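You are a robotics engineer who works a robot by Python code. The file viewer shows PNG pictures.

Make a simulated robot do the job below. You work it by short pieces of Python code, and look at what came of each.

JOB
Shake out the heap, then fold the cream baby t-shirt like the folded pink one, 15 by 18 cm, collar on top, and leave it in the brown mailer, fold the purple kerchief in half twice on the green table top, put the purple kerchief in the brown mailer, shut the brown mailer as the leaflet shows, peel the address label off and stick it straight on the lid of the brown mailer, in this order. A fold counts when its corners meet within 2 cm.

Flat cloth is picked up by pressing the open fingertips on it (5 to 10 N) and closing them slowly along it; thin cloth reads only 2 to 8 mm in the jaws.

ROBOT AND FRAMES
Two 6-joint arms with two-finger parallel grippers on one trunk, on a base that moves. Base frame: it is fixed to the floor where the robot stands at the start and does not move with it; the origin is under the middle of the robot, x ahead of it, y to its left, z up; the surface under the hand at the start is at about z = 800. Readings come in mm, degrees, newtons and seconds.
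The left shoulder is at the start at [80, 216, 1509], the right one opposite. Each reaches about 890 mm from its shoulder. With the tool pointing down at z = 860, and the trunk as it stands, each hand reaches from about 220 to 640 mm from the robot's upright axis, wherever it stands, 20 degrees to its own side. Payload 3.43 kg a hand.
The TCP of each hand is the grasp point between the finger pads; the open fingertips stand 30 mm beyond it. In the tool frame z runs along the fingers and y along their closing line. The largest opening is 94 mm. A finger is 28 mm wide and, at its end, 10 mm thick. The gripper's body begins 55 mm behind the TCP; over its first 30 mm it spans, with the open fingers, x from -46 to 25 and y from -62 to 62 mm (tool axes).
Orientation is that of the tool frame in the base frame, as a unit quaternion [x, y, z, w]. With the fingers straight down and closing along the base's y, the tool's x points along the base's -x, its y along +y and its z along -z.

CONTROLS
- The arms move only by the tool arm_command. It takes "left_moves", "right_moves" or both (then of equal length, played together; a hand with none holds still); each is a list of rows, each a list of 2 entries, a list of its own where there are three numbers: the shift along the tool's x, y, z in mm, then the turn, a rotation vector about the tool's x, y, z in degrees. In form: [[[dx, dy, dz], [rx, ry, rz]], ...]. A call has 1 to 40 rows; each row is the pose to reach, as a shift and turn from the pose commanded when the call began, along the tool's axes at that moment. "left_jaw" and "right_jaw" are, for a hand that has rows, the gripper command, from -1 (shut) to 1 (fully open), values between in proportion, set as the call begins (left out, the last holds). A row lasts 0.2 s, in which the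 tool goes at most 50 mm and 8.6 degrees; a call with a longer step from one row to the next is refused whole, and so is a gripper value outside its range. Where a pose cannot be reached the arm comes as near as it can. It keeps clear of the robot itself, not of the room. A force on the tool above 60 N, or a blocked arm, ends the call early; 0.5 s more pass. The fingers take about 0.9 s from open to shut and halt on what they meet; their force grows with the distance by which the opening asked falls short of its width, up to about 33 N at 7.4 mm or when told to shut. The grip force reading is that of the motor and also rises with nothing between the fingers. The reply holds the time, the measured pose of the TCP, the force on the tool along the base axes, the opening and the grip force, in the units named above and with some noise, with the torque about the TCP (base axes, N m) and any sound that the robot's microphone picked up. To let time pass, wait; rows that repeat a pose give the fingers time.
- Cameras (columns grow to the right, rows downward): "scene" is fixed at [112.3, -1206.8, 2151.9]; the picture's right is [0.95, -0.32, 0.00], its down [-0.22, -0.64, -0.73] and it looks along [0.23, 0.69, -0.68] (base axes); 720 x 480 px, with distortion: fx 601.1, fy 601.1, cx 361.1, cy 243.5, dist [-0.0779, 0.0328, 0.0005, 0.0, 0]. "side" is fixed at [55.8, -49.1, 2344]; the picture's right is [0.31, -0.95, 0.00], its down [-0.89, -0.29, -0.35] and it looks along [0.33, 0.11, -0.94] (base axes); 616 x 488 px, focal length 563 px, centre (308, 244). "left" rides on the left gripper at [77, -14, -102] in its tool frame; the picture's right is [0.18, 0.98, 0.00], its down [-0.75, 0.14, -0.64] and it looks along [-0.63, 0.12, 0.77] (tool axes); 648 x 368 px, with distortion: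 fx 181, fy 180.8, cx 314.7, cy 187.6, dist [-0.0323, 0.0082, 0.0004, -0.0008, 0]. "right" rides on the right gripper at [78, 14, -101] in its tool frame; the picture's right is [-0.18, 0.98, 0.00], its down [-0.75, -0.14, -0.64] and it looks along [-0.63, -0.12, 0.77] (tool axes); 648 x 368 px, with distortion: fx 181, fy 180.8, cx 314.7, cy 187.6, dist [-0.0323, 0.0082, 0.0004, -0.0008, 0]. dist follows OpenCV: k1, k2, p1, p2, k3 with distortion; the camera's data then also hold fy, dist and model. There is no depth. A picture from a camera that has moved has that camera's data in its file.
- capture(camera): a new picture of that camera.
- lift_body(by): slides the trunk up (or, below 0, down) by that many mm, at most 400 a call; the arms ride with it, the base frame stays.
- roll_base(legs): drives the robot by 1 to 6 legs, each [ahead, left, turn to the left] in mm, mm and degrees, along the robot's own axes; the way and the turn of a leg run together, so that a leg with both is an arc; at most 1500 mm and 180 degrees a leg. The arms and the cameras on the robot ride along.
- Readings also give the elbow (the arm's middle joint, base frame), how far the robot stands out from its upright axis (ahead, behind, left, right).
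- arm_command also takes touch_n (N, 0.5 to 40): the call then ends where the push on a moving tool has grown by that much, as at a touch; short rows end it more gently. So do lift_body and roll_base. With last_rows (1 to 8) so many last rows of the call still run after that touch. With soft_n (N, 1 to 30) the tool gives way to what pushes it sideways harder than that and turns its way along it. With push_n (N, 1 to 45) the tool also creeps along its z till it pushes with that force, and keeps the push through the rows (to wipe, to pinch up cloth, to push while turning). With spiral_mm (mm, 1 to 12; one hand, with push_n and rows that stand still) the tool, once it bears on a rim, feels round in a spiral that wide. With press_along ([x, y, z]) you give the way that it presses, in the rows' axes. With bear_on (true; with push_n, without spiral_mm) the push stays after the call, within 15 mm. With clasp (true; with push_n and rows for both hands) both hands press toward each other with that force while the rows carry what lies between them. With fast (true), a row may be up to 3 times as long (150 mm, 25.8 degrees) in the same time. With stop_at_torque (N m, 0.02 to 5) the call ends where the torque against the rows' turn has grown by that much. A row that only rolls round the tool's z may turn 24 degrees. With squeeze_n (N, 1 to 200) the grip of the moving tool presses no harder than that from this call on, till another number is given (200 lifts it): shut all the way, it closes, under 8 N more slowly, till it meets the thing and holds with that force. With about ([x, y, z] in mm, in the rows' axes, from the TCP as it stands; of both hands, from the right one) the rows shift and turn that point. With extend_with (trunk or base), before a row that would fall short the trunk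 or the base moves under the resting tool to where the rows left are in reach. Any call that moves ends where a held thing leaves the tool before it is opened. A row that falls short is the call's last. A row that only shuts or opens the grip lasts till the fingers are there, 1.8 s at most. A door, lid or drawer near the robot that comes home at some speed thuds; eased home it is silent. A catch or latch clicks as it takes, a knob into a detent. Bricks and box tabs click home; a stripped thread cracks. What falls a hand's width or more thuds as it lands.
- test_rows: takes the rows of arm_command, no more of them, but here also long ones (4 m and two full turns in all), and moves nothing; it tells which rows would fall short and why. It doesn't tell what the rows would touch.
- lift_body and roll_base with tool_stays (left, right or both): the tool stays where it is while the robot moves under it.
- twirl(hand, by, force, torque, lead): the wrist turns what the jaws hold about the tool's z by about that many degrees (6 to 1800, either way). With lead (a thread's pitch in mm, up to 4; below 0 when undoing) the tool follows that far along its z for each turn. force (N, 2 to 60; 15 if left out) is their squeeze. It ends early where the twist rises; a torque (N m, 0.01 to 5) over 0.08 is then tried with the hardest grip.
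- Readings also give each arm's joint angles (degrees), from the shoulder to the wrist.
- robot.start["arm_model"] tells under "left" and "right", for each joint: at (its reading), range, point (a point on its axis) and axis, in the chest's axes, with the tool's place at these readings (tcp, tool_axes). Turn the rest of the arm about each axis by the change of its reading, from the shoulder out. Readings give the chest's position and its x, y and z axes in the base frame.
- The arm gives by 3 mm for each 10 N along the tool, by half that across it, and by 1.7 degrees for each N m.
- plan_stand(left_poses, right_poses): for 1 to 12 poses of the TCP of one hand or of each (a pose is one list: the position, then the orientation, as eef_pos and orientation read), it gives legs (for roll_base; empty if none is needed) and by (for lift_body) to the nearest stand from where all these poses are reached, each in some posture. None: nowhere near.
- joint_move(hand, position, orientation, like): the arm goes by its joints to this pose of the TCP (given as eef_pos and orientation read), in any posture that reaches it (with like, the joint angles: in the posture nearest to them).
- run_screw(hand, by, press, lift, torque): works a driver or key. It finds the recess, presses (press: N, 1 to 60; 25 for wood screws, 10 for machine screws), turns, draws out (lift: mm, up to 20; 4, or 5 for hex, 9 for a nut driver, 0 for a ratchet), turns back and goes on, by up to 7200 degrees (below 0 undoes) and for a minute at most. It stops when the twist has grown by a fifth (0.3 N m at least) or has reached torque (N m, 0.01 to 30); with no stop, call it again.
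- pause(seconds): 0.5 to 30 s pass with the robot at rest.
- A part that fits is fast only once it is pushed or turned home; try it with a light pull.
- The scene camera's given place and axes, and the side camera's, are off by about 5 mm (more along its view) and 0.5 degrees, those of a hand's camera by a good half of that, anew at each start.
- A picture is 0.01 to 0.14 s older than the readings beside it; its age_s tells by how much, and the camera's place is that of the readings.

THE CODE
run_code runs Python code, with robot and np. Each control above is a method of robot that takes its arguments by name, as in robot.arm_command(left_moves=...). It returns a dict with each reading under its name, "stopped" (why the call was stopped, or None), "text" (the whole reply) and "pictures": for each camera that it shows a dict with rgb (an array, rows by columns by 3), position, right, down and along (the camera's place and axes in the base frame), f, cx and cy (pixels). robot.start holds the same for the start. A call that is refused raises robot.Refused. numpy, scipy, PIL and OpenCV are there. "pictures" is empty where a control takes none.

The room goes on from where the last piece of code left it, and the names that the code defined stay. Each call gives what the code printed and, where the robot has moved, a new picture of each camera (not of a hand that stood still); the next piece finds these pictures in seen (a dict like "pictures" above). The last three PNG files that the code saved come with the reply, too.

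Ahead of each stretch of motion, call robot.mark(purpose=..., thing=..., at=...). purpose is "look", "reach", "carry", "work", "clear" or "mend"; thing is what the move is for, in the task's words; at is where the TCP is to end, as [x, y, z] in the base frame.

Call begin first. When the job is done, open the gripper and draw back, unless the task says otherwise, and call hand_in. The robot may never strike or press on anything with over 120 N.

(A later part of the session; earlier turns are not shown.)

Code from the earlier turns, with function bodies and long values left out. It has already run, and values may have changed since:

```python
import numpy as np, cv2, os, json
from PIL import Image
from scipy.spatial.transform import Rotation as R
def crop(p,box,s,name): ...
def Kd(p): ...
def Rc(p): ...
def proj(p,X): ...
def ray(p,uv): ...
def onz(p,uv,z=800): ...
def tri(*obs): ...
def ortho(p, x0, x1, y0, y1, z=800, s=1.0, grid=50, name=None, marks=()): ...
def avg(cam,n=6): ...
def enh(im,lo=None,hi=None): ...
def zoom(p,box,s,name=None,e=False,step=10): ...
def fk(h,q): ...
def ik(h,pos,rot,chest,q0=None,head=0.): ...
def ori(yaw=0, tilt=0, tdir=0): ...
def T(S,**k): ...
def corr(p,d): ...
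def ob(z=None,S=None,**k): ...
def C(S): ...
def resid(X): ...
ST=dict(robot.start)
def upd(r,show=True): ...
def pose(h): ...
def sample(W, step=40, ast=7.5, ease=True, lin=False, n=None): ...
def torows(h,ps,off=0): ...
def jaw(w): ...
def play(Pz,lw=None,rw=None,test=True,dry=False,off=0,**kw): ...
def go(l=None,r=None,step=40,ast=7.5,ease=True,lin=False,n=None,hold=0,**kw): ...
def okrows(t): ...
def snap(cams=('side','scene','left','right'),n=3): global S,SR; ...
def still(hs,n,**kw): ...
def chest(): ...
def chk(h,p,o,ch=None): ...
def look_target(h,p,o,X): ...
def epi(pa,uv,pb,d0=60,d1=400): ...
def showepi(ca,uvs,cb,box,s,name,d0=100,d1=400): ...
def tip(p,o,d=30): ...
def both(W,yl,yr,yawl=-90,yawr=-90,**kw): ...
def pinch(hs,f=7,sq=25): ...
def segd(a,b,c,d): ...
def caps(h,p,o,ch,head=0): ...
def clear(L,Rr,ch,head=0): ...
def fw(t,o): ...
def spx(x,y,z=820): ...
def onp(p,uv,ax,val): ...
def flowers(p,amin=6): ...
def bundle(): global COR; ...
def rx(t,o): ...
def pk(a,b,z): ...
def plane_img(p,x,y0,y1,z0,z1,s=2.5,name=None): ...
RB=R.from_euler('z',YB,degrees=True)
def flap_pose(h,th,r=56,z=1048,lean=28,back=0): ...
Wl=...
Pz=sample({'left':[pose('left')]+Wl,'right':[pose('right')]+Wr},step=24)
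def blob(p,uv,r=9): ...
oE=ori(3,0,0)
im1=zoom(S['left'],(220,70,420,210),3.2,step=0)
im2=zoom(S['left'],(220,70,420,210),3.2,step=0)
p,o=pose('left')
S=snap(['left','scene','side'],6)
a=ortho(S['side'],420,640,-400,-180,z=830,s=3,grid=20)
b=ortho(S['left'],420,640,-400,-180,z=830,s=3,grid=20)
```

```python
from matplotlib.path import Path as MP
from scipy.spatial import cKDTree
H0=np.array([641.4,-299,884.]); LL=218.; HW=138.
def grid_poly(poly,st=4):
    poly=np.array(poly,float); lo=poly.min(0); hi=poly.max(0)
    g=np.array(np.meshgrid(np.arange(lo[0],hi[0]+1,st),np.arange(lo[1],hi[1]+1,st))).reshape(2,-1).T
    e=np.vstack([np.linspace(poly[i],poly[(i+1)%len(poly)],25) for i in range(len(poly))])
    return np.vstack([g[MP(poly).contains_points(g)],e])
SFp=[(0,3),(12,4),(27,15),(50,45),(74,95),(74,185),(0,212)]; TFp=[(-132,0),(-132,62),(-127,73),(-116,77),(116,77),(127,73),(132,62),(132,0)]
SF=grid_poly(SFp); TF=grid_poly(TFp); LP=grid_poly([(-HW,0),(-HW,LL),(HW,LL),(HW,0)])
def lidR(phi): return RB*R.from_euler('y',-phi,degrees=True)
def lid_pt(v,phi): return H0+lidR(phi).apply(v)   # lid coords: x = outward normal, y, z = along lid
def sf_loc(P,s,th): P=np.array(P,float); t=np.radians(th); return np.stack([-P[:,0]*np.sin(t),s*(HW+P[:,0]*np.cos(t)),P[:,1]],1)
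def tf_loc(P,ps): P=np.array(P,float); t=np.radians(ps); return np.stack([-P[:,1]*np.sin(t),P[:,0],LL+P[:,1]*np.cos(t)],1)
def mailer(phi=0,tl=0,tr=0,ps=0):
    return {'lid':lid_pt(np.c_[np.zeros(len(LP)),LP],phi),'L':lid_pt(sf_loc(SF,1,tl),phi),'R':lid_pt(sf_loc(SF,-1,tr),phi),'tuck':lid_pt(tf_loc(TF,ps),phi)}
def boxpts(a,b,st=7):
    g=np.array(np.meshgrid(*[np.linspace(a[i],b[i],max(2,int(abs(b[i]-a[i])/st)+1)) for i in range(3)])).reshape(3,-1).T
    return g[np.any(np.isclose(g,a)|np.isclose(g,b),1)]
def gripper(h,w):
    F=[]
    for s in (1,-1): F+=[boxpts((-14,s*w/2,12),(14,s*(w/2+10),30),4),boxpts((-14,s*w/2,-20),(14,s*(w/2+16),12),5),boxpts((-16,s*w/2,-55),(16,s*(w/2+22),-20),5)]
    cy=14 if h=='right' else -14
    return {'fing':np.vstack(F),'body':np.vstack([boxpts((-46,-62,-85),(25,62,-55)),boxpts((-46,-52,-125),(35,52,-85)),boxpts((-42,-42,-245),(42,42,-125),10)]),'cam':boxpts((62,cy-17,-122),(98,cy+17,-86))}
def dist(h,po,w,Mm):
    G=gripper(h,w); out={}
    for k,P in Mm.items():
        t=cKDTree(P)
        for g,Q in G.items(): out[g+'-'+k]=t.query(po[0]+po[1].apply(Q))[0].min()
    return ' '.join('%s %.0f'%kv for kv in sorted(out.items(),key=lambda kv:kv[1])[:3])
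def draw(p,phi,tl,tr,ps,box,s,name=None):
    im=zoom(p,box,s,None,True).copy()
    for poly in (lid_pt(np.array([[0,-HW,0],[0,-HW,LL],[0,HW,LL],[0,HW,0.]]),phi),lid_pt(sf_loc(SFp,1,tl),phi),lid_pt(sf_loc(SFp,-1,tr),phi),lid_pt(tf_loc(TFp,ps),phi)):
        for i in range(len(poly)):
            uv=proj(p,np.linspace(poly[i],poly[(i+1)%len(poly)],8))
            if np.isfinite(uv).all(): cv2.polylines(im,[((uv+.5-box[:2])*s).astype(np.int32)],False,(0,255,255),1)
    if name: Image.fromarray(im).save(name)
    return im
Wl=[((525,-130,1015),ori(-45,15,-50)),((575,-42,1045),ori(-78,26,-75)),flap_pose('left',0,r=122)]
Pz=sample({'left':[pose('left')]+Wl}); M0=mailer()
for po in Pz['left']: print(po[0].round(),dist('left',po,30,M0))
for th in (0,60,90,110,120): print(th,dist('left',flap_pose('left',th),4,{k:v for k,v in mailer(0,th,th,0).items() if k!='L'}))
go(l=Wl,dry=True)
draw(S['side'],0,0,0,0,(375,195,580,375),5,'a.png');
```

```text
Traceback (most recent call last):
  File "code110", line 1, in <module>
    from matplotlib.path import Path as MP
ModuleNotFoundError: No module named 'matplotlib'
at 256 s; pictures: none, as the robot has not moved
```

```python
from scipy.spatial import cKDTree
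H0=np.array([641.4,-299,884.]); LL=218.; HW=138.
def grid_poly(poly,st=4):
    poly=np.array(poly,float); lo=poly.min(0); hi=poly.max(0)
    g=np.array(np.meshgrid(np.arange(lo[0],hi[0]+1,st),np.arange(lo[1],hi[1]+1,st))).reshape(2,-1).T
    e=np.vstack([np.linspace(poly[i],poly[(i+1)%len(poly)],25) for i in range(len(poly))])
    c=poly.astype(np.float32)
    return np.vstack([g[[cv2.pointPolygonTest(c,(float(a),float(b)),False)>=0 for a,b in g]],e])
SFp=[(0,3),(12,4),(27,15),(50,45),(74,95),(74,185),(0,212)]; TFp=[(-132,0),(-132,62),(-127,73),(-116,77),(116,77),(127,73),(132,62),(132,0)]
SF=grid_poly(SFp); TF=grid_poly(TFp); LP=grid_poly([(-HW,0),(-HW,LL),(HW,LL),(HW,0)])
def lidR(phi): return RB*R.from_euler('y',-phi,degrees=True)
def lid_pt(v,phi): return H0+lidR(phi).apply(v)   # lid coords: x = outward normal, y, z = along lid
def sf_loc(P,s,th): P=np.array(P,float); t=np.radians(th); return np.stack([-P[:,0]*np.sin(t),s*(HW+P[:,0]*np.cos(t)),P[:,1]],1)
def tf_loc(P,ps): P=np.array(P,float); t=np.radians(ps); return np.stack([-P[:,1]*np.sin(t),P[:,0],LL+P[:,1]*np.cos(t)],1)
def mailer(phi=0,tl=0,tr=0,ps=0):
    return {'lid':lid_pt(np.c_[np.zeros(len(LP)),LP],phi),'L':lid_pt(sf_loc(SF,1,tl),phi),'R':lid_pt(sf_loc(SF,-1,tr),phi),'tuck':lid_pt(tf_loc(TF,ps),phi)}
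def boxpts(a,b,st=7):
    g=np.array(np.meshgrid(*[np.linspace(a[i],b[i],max(2,int(abs(b[i]-a[i])/st)+1)) for i in range(3)])).reshape(3,-1).T
    return g[np.any(np.isclose(g,a)|np.isclose(g,b),1)]
def gripper(h,w):
    F=[]
    for s in (1,-1): F+=[boxpts((-14,s*w/2,12),(14,s*(w/2+10),30),4),boxpts((-14,s*w/2,-20),(14,s*(w/2+16),12),5),boxpts((-16,s*w/2,-55),(16,s*(w/2+22),-20),5)]
    cy=14 if h=='right' else -14
    return {'fing':np.vstack(F),'body':np.vstack([boxpts((-46,-62,-85),(25,62,-55)),boxpts((-46,-52,-125),(35,52,-85)),boxpts((-42,-42,-245),(42,42,-125),10)]),'cam':boxpts((62,cy-17,-122),(98,cy+17,-86))}
def dist(h,po,w,Mm):
    G=gripper(h,w); out={}
    for k,P in Mm.items():
        t=cKDTree(P)
        for g,Q in G.items(): out[g+'-'+k]=t.query(po[0]+po[1].apply(Q))[0].min()
    return ' '.join('%s %.0f'%kv for kv in sorted(out.items(),key=lambda kv:kv[1])[:3])
def draw(p,phi,tl,tr,ps,box,s,name=None):
    im=zoom(p,box,s,None,True).copy()
    for poly in (lid_pt(np.array([[0,-HW,0],[0,-HW,LL],[0,HW,LL],[0,HW,0.]]),phi),lid_pt(sf_loc(SFp,1,tl),phi),lid_pt(sf_loc(SFp,-1,tr),phi),lid_pt(tf_loc(TFp,ps),phi)):
        for i in range(len(poly)):
            uv=proj(p,np.linspace(poly[i],poly[(i+1)%len(poly)],8))
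            if np.isfinite(uv).all(): cv2.polylines(im,[((uv+.5-box[:2])*s).astype(np.int32)],False,(0,255,255),1)
    if name: Image.fromarray(im).save(name)
    return im
Wl=[((525,-130,1015),ori(-45,15,-50)),((575,-42,1045),ori(-78,26,-75)),flap_pose('left',0,r=122)]
Wl=[(np.array(a,float),b) for a,b in Wl]
Pz=sample({'left':[pose('left')]+Wl}); M0=mailer()
for po in Pz['left']: print(po[0].round(),dist('left',po,30,M0))
for th in (0,60,90,110,120): print(th,dist('left',flap_pose('left',th),4,{k:v for k,v in mailer(0,th,th,0).items() if k!='L'}))
go(l=Wl,dry=True)
draw(S['side'],0,0,0,0,(375,195,580,375),5,'a.png');
```

```text
[ 499. -222.  968.] body-lid 86 body-L 88 body-tuck 96
[ 505. -196.  982.] body-L 78 body-lid 78 body-tuck 87
[ 511. -172.  995.] body-L 69 body-lid 73 body-tuck 81
[ 518. -149. 1007.] body-L 60 body-lid 72 body-tuck 81
[ 526. -127. 1016.] body-L 52 body-lid 76 body-tuck 83
[ 534. -104. 1025.] body-L 48 fing-L 75 body-lid 85
[ 542.  -80. 1032.] body-L 50 fing-L 68 body-lid 97
[ 553.  -59. 1039.] body-L 57 fing-L 62 fing-lid 107
[ 566.  -45. 1043.] fing-L 53 body-L 62 fing-lid 109
[ 587.  -41. 1046.] fing-L 37 body-L 61 fing-lid 102
[ 626.  -39. 1048.] fing-L 22 body-L 59 fing-lid 96
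[ 646.  -39. 1048.] fing-L 26 body-L 59 fing-lid 97
0 fing-lid 30 body-lid 44 body-tuck 47
60 fing-lid 30 body-tuck 44 body-lid 44
90 fing-lid 30 body-tuck 41 body-lid 44
110 body-tuck 18 fing-lid 24 body-lid 24
120 body-tuck 5 body-lid 17 fing-lid 20
12 rows every row is in reach
at 256 s; pictures: scene, side, a.png
```

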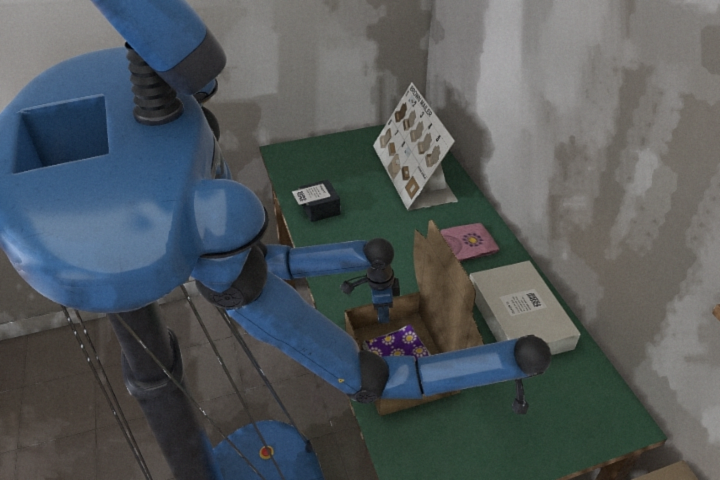

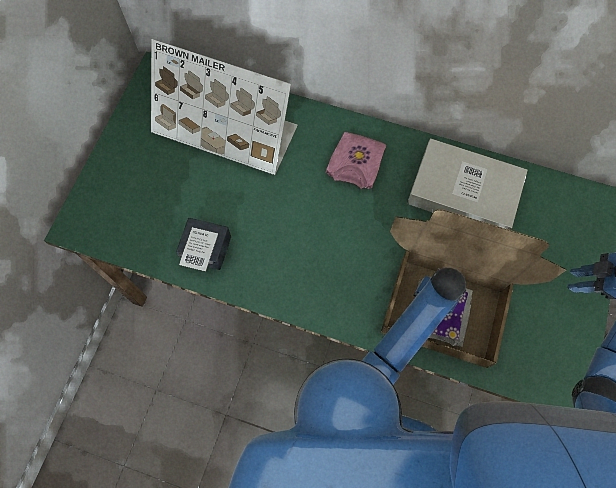

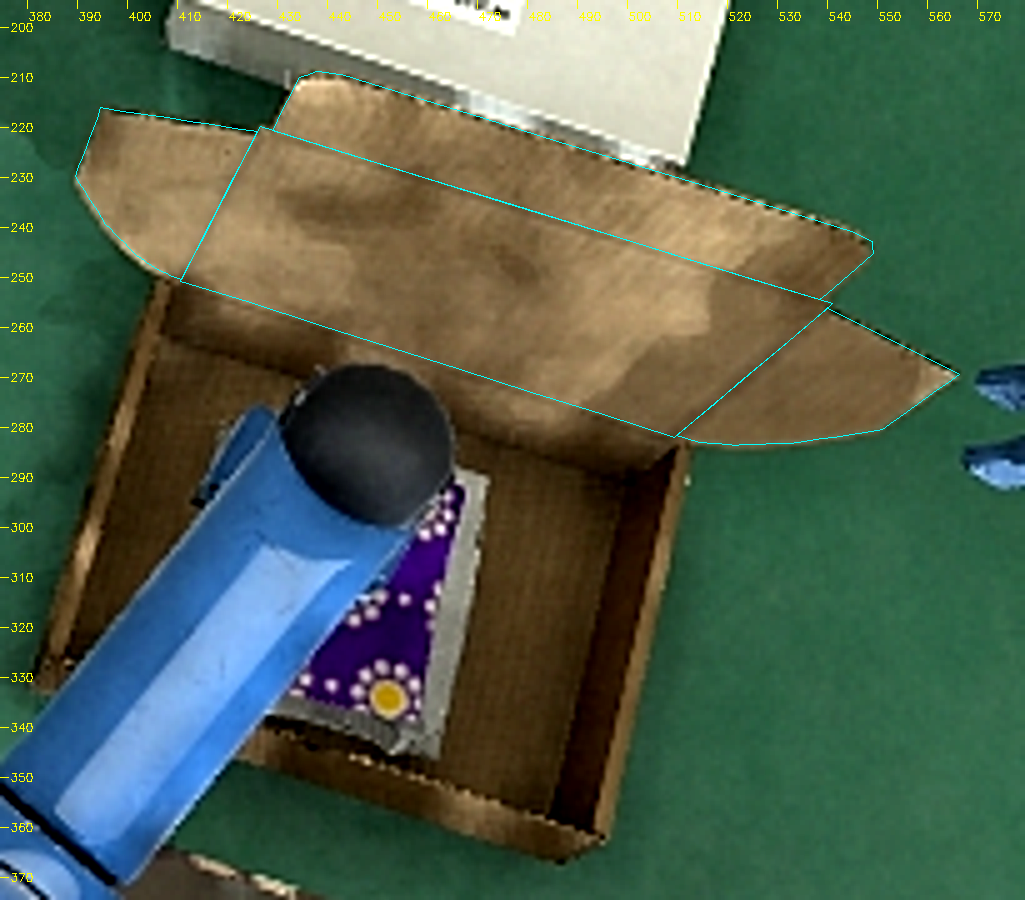

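```python
robot.mark(purpose='reach',thing='brown mailer',at=[644,-105,1048])
go(l=Wl)
S=snap(['left','right','side'],3)
print(T(S,left=(1,1),right=(1,1)) if False else '')
Image.fromarray(np.hstack([draw(S['left'],0,0,0,0,(220,40,420,240),3.2),draw(S['right'],0,0,0,0,(220,40,420,240),3.2)])).save('a.png')
```

```text
t=258.6 stop=None
 l [ 646.9  -40.3 1048. ] F[-1.6 -1.8 -0.5] w=30.4 g=0.0 q=[  14.   33.    0.   68.   28. -107.  -99.]
 r [ 637.4 -559.9 1047.7] F[-1.5  0.   0.4] w=30.1 g=0.1 q=[  16.   29.    0.   74.   29. -109.  -96.]
at 259 s; pictures: scene, left, side, a.png
```

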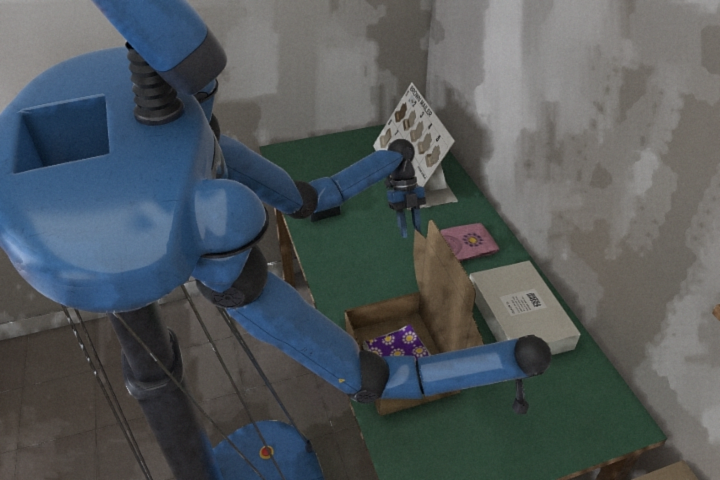

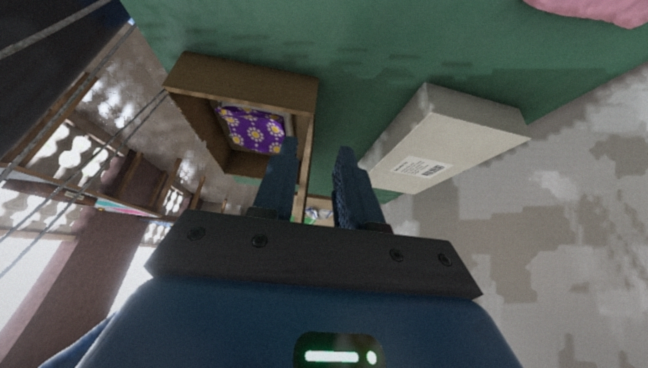

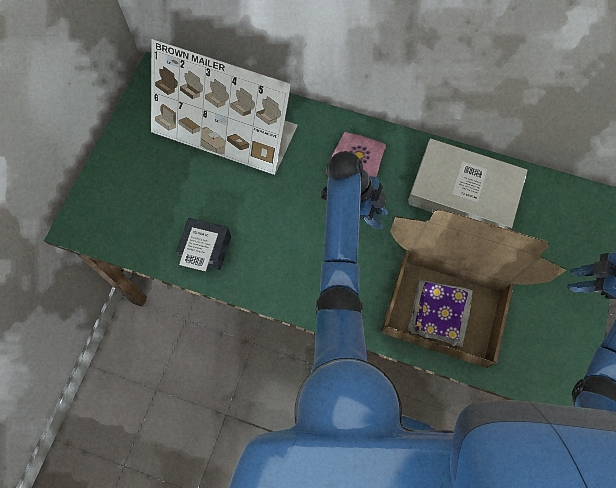

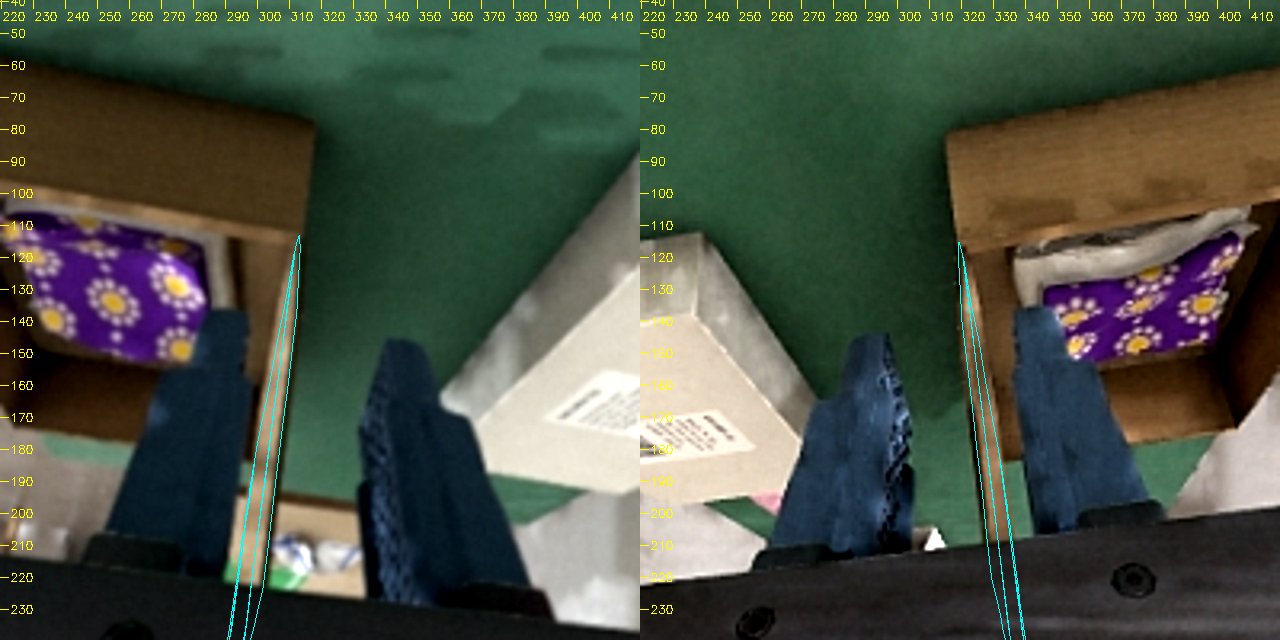

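```python
HG={'left':np.array([642.8,-161.,0]),'right':np.array([639.0,-437.,0])}
robot.mark(purpose='reach',thing='brown mailer',at=[644,-105,1048])
go(l=[flap_pose('left',0)],r=[flap_pose('right',0)],n=3,lw=20,rw=20)
robot.mark(purpose='work',thing='brown mailer',at=[590,-185,1048])
ths=[0,2,8,15,22.5,30,37.5,45,52.5,60]
play({h:[flap_pose(h,t) for t in ths] for h in ('left','right')},lw=8,rw=8)
S=snap(['left','right','side','scene'],3)
Image.fromarray(np.hstack([draw(S['left'],0,60,60,0,(180,40,420,240),2.7),draw(S['right'],0,60,60,0,(220,40,460,240),2.7)])).save('a.png')
draw(S['side'],0,60,60,0,(375,195,580,375),5,'b.png');print(ST['left_torque'],ST['right_torque'])
```

```text
t=259.6 stop=None
 l [ 643.7 -104.7 1047.7] F[ 0.8 -1.8  0.1] w=19.6 g=0.0 q=[   7.   30.    0.   73.   29. -106.  -92.]
 r [ 638.2 -492.4 1048.5] F[-1.3  1.2 -0.9] w=19.6 g=0.1 q=[   9.   27.    0.   78.   29. -107.  -89.]
t=262.1 stop=stopped in row 10 (right hand): the held thing left the tool; the commanded pose is now the measured one
 l [ 594.9 -132.  1049. ] F[-1.5 -1.6  0.7] w=9.1 g=6.1 q=[ -1.   8.   0. 106.  14. -90. -29.]
 r [ 590.  -464.5 1048.1] F[-2.   2.1  0.3] w=7.3 g=11.4 q=[  1.   6.   0. 108.  13. -89. -26.]
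  ! stopped in row 10 (right hand): the held thing left the tool; the commanded pose is now the measured one
[-0.03, -0.06, -0.26] [-0.08, -0.3, 0.28]
at 262 s; pictures: scene, right, left, side, a.png, b.png
```

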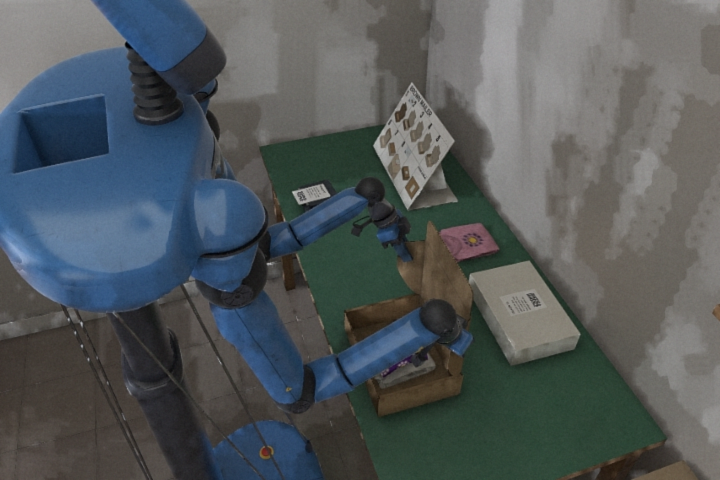

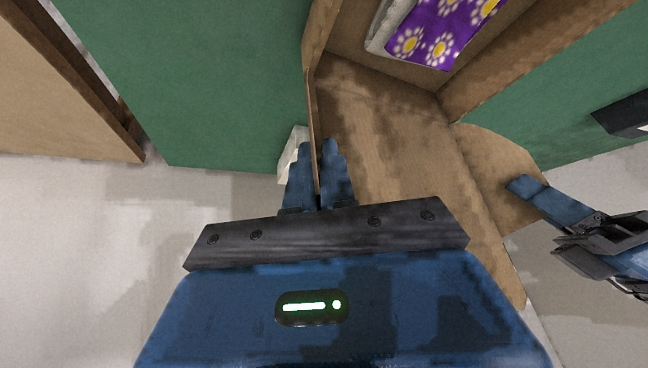

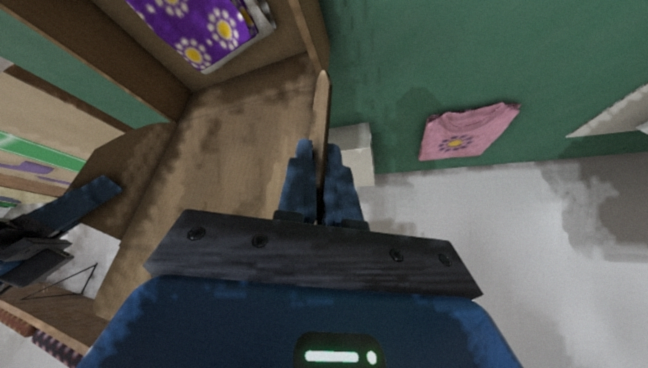

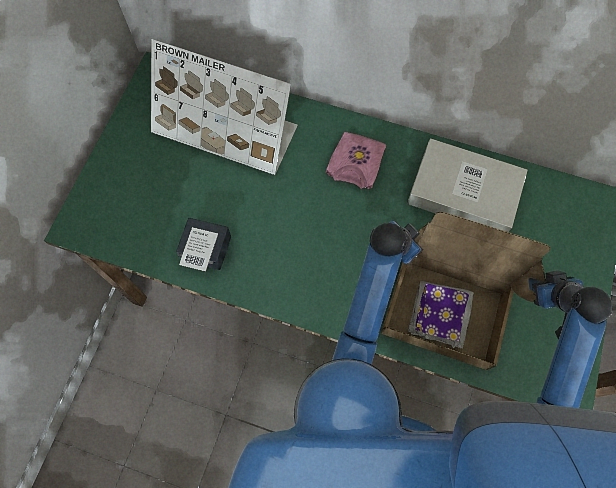

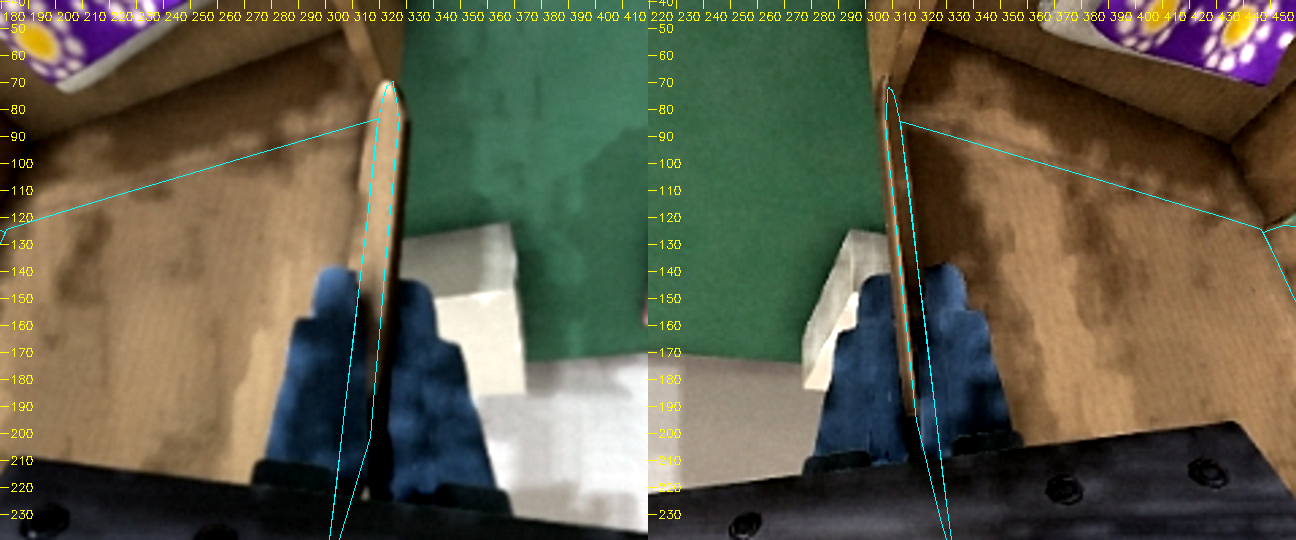

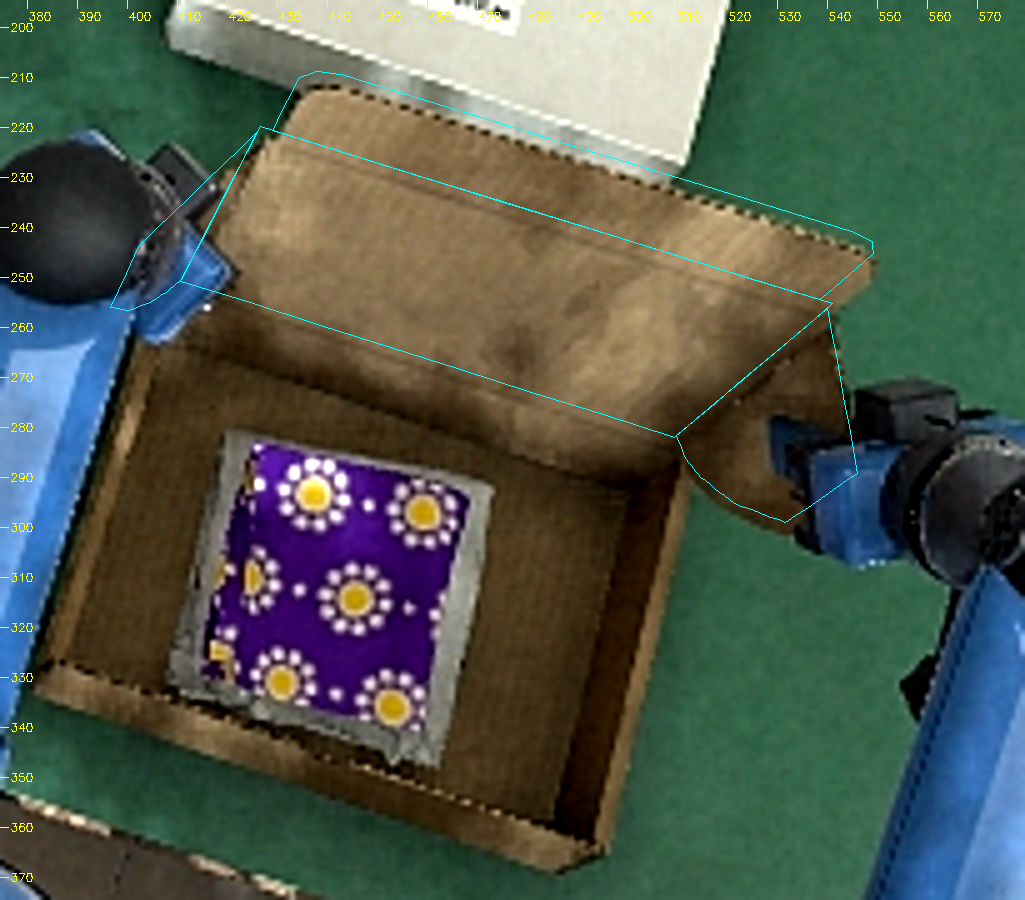

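```python
HG={'left':np.array([636.8,-161.,0]),'right':np.array([633.0,-437.,0])}; H0=np.array([635.4,-299,884.])
robot.mark(purpose='work',thing='brown mailer',at=[586,-187,1048])
ths=[65,72,80,88,96,104,111,116,118,118]
play({h:[flap_pose(h,t) for t in ths] for h in ('left','right')})
S=snap(['left','right','side','scene'],3)
Image.fromarray(np.hstack([draw(S['left'],0,118,118,0,(180,20,420,240),2.7),draw(S['right'],0,118,118,0,(220,20,460,240),2.7)])).save('a.png')
draw(S['side'],0,118,118,0,(375,195,580,375),5,'b.png');print(ST['left_torque'],ST['right_torque'])
```

```text
t=263.4 stop=stopped in row 4 (left hand): the held thing left the tool; the commanded pose is now the measured one
 l [ 580.7 -154.4 1048.4] F[-0.3  2.5  0.9] w=8.0 g=3.3 q=[-10.   5.   0. 110.  -1. -86.   2.]
 r [ 576.3 -442.3 1048.1] F[-2.1 -1.4  0.7] w=8.0 g=1.8 q=[ -9.   3.   0. 112.  -3. -87.   5.]
  ! stopped in row 4 (left hand): the held thing left the tool; the commanded pose is now the measured one
[-0.16, 0.09, -0.28] [-0.04, -0.28, -0.02]
at 263 s; pictures: scene, right, left, side, a.png, b.png
```

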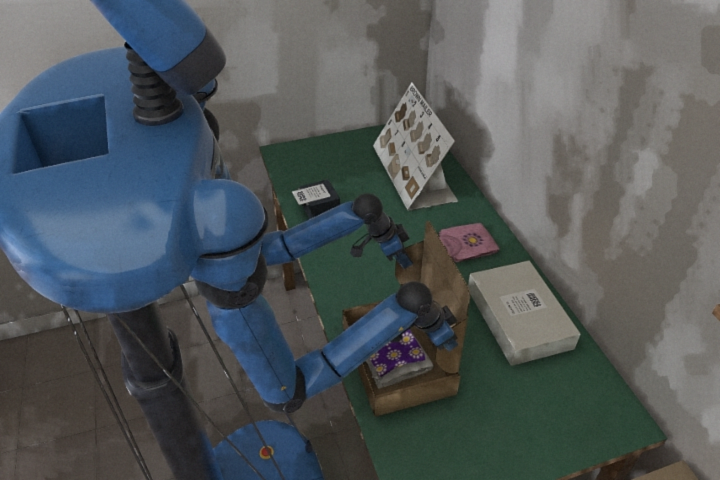

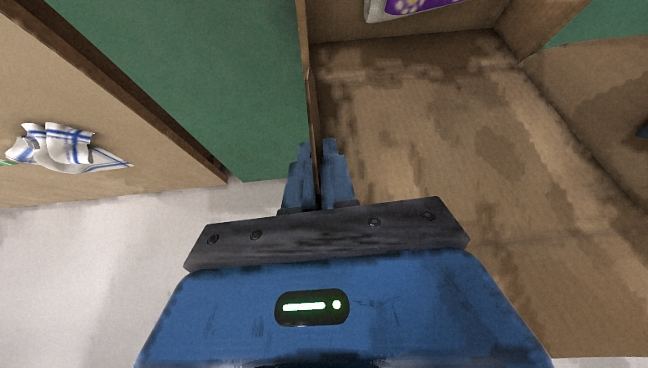

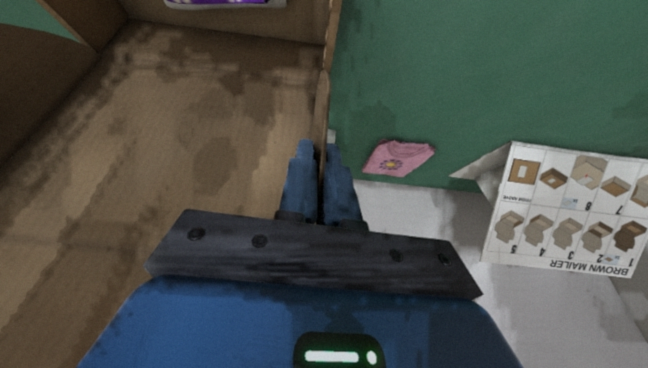

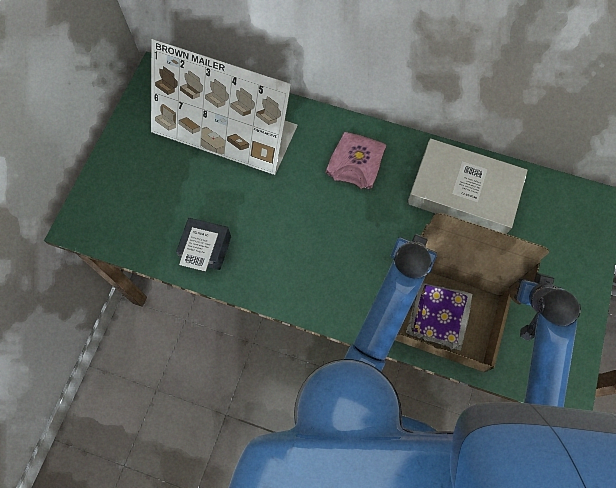

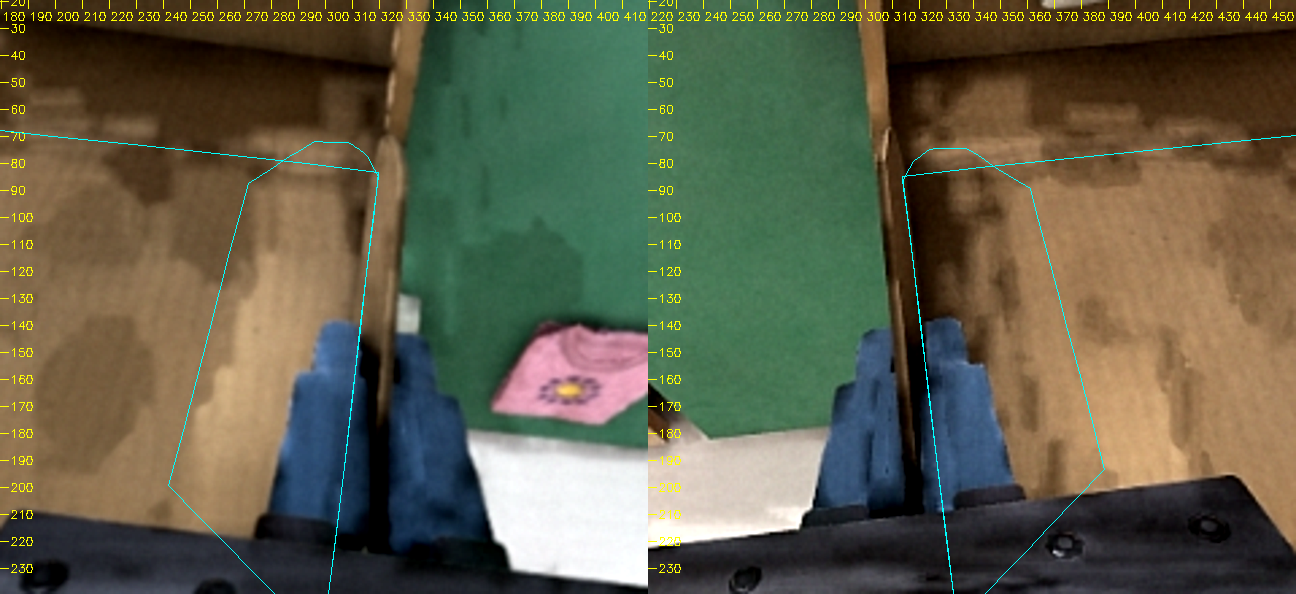

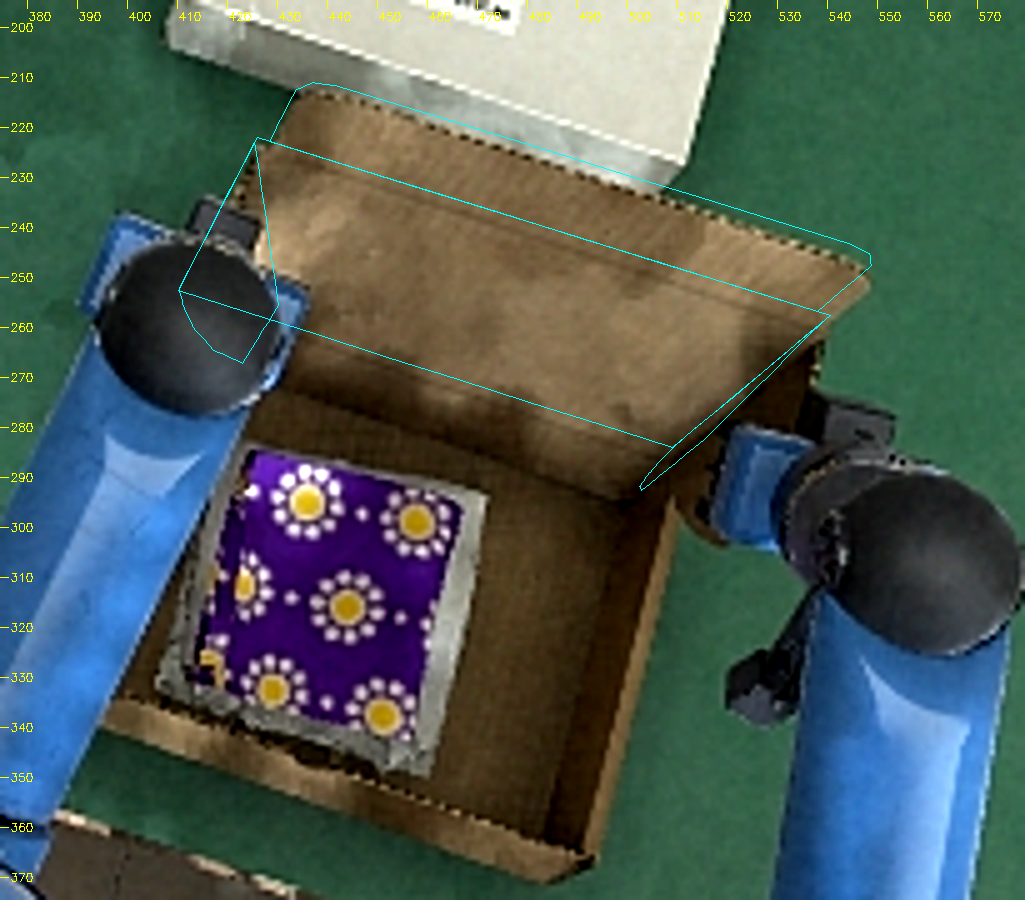

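```python
HG={'left':np.array([631.6,-160.,0]),'right':np.array([627.6,-436.,0])}; H0=np.array([630,-298,884.])
def fp2(h,tp,to,r=57): return (flap_pose(h,tp,r=r)[0],flap_pose(h,to)[1])
seq=[(89,87),(97,93),(106,99),(114,104),(121,108),(125,110),(126,110)]
for tp,to in seq[-3:]:
    print(dist('left',fp2('left',tp,to),18,{k:v for k,v in mailer(0,118,118,0).items() if k!='L'}),clear(fp2('left',tp,to),fp2('right',tp,to),chest()))
robot.mark(purpose='work',thing='brown mailer',at=[585,-193,1048])
play({h:[fp2(h,*t) for t in seq] for h in ('left','right')},lw=18,rw=18)
S=snap(['left','right','side','scene'],3)
Image.fromarray(np.hstack([draw(S['left'],0,118,118,0,(180,20,420,240),2.7),draw(S['right'],0,118,118,0,(220,20,460,240),2.7)])).save('a.png')
draw(S['side'],0,118,118,0,(375,195,580,375),5,'b.png');print(ST['left_torque'],ST['right_torque'])
```

```text
body-tuck 16 fing-lid 18 body-lid 23 clr 52 (3, 3) err 0/0 j4 106/106
body-tuck 12 fing-lid 16 body-lid 21 clr 44 (3, 3) err 0/0 j4 105/105
body-tuck 12 fing-lid 15 body-lid 21 clr 42 (3, 3) err 0/0 j4 105/105
t=265.0 stop=None
 l [ 584.7 -191.7 1048. ] F[-3.2  5.1  0.6] w=18.9 g=2.3 q=[-22.   9.   0. 104. -18. -91.  36.]
 r [ 582.2 -403.5 1047.9] F[-1.3 -6.2  2.7] w=18.5 g=2.4 q=[-21.   8.   0. 106. -19. -92.  39.]
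[0.05, -0.31, -0.02] [-0.29, -0.15, -0.22]
at 265 s; pictures: scene, right, left, side, a.png, b.png
```

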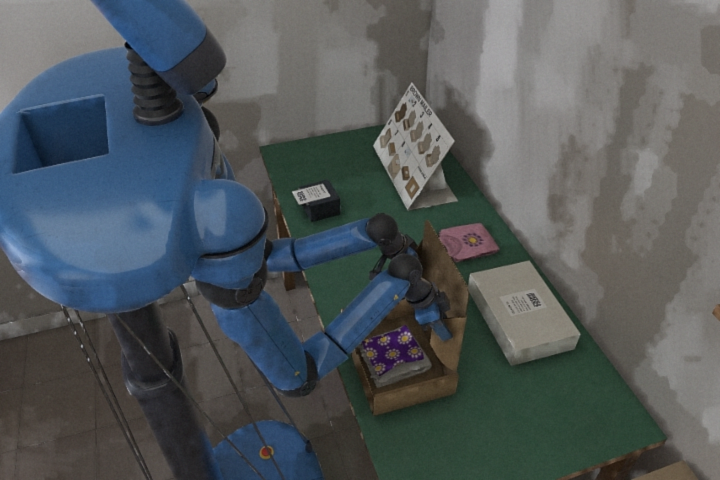

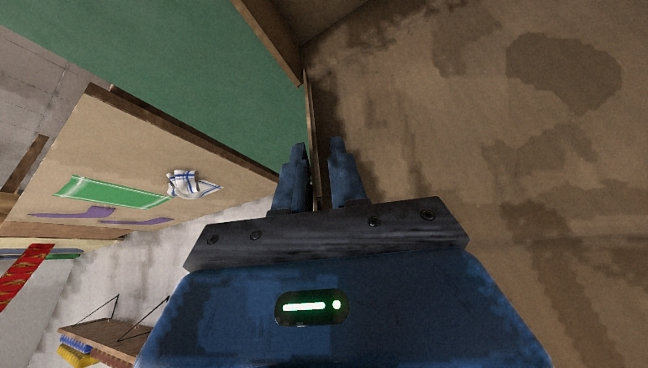

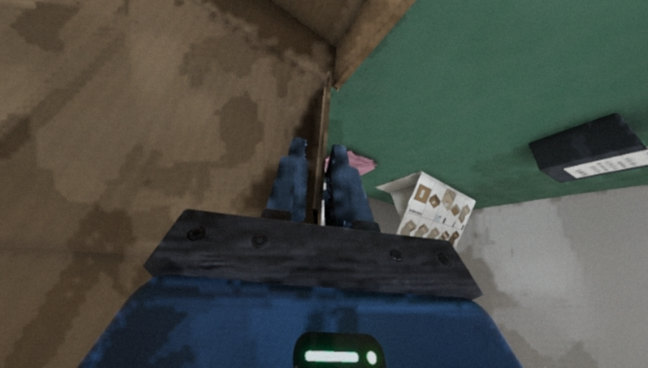

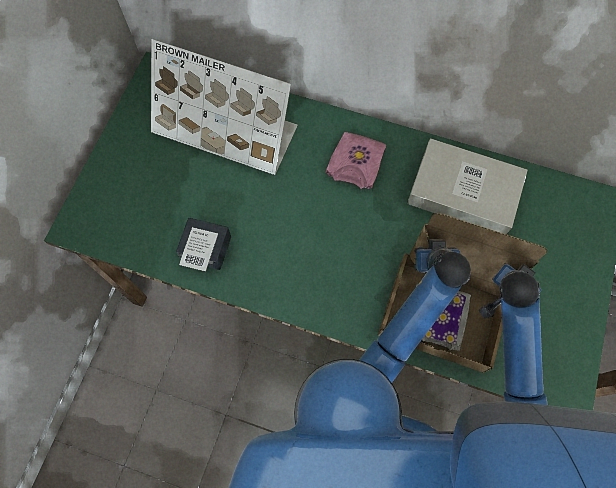

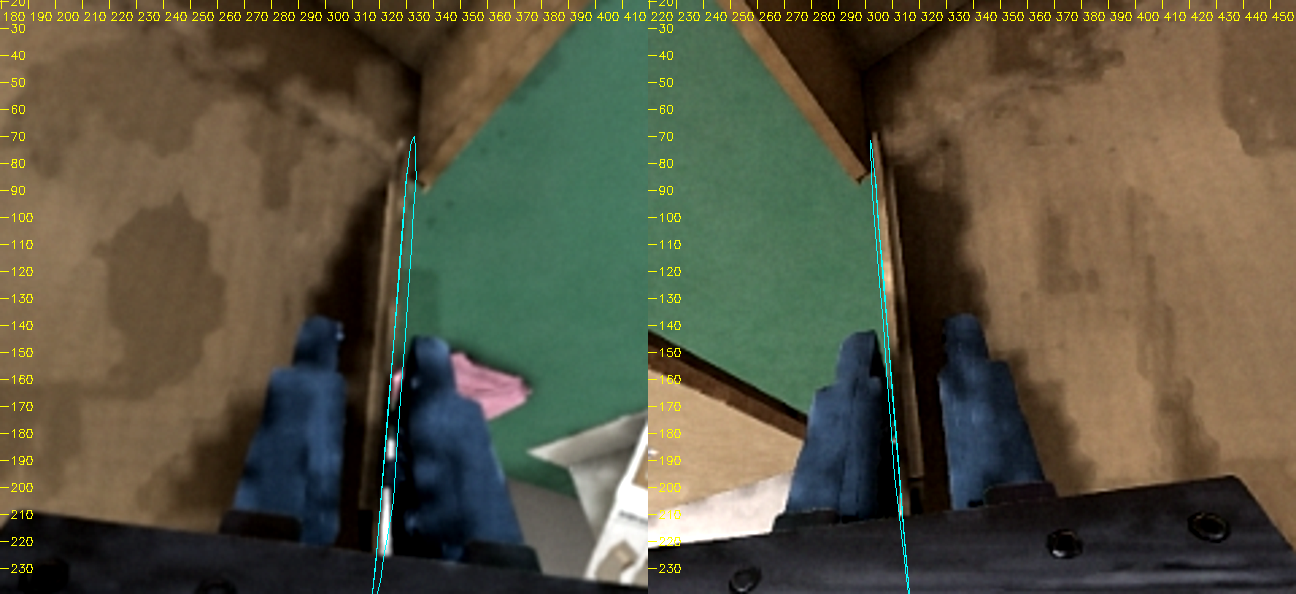

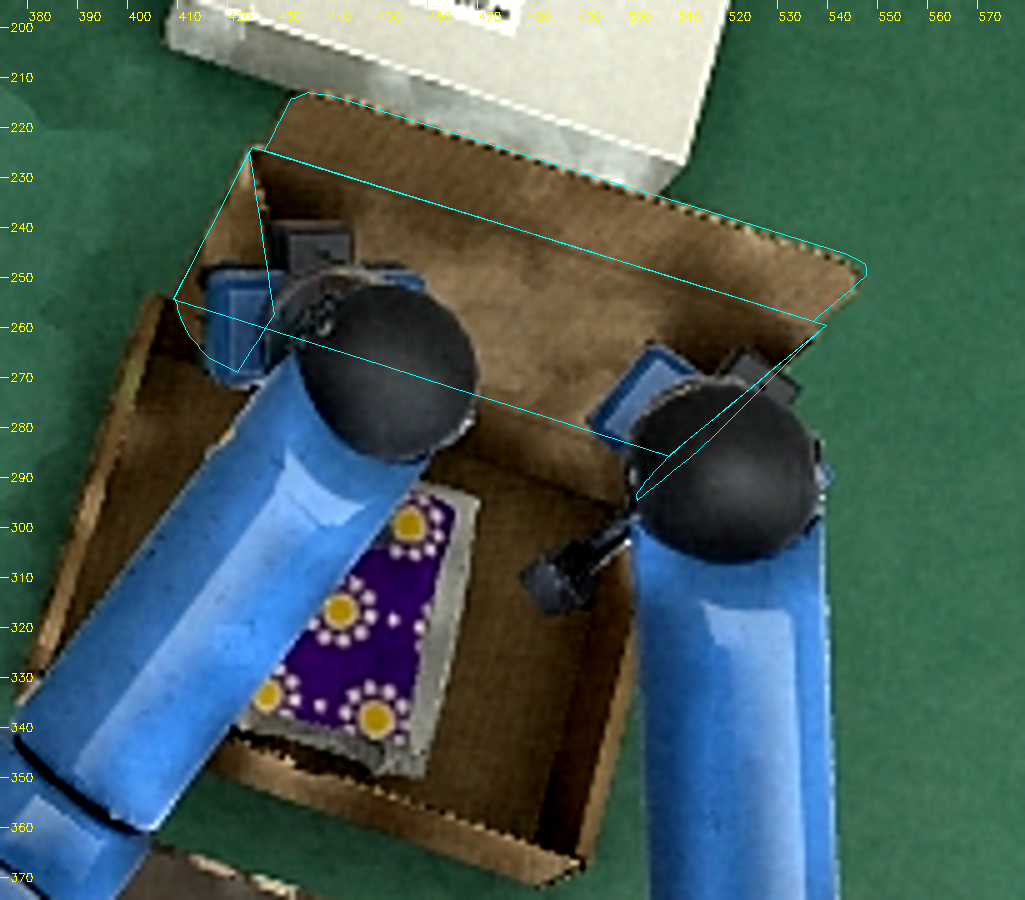

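```python
robot.mark(purpose='work',thing='brown mailer',at=[575,-170,1048])
play({h:[fp2(h,*t) for t in [(120,107),(110,101),(102,97),(100,96)]] for h in ('left','right')},lw=32,rw=32)
S=snap(['left','right','side','scene'],3)
Image.fromarray(np.hstack([draw(S['left'],0,100,100,0,(180,20,420,240),2.7),draw(S['right'],0,100,100,0,(220,20,460,240),2.7)])).save('a.png')
draw(S['side'],0,100,100,0,(375,195,580,375),5,'b.png');print(ST['left_torque'],ST['right_torque'])
```

```text
t=266.4 stop=None
 l [ 575.9 -169.6 1047.8] F[-0.7  0.5  2.4] w=31.8 g=0.2 q=[-15.   5.   0. 110.  -9. -88.  17.]
 r [ 572.  -423.6 1048.2] F[-1.5  0.8  1.6] w=31.8 g=0.7 q=[-15.   4.   0. 111. -10. -89.  20.]
[0.15, 0.0, -0.17] [-0.17, 0.08, -0.03]
at 266 s; pictures: scene, right, left, side, a.png, b.png
```

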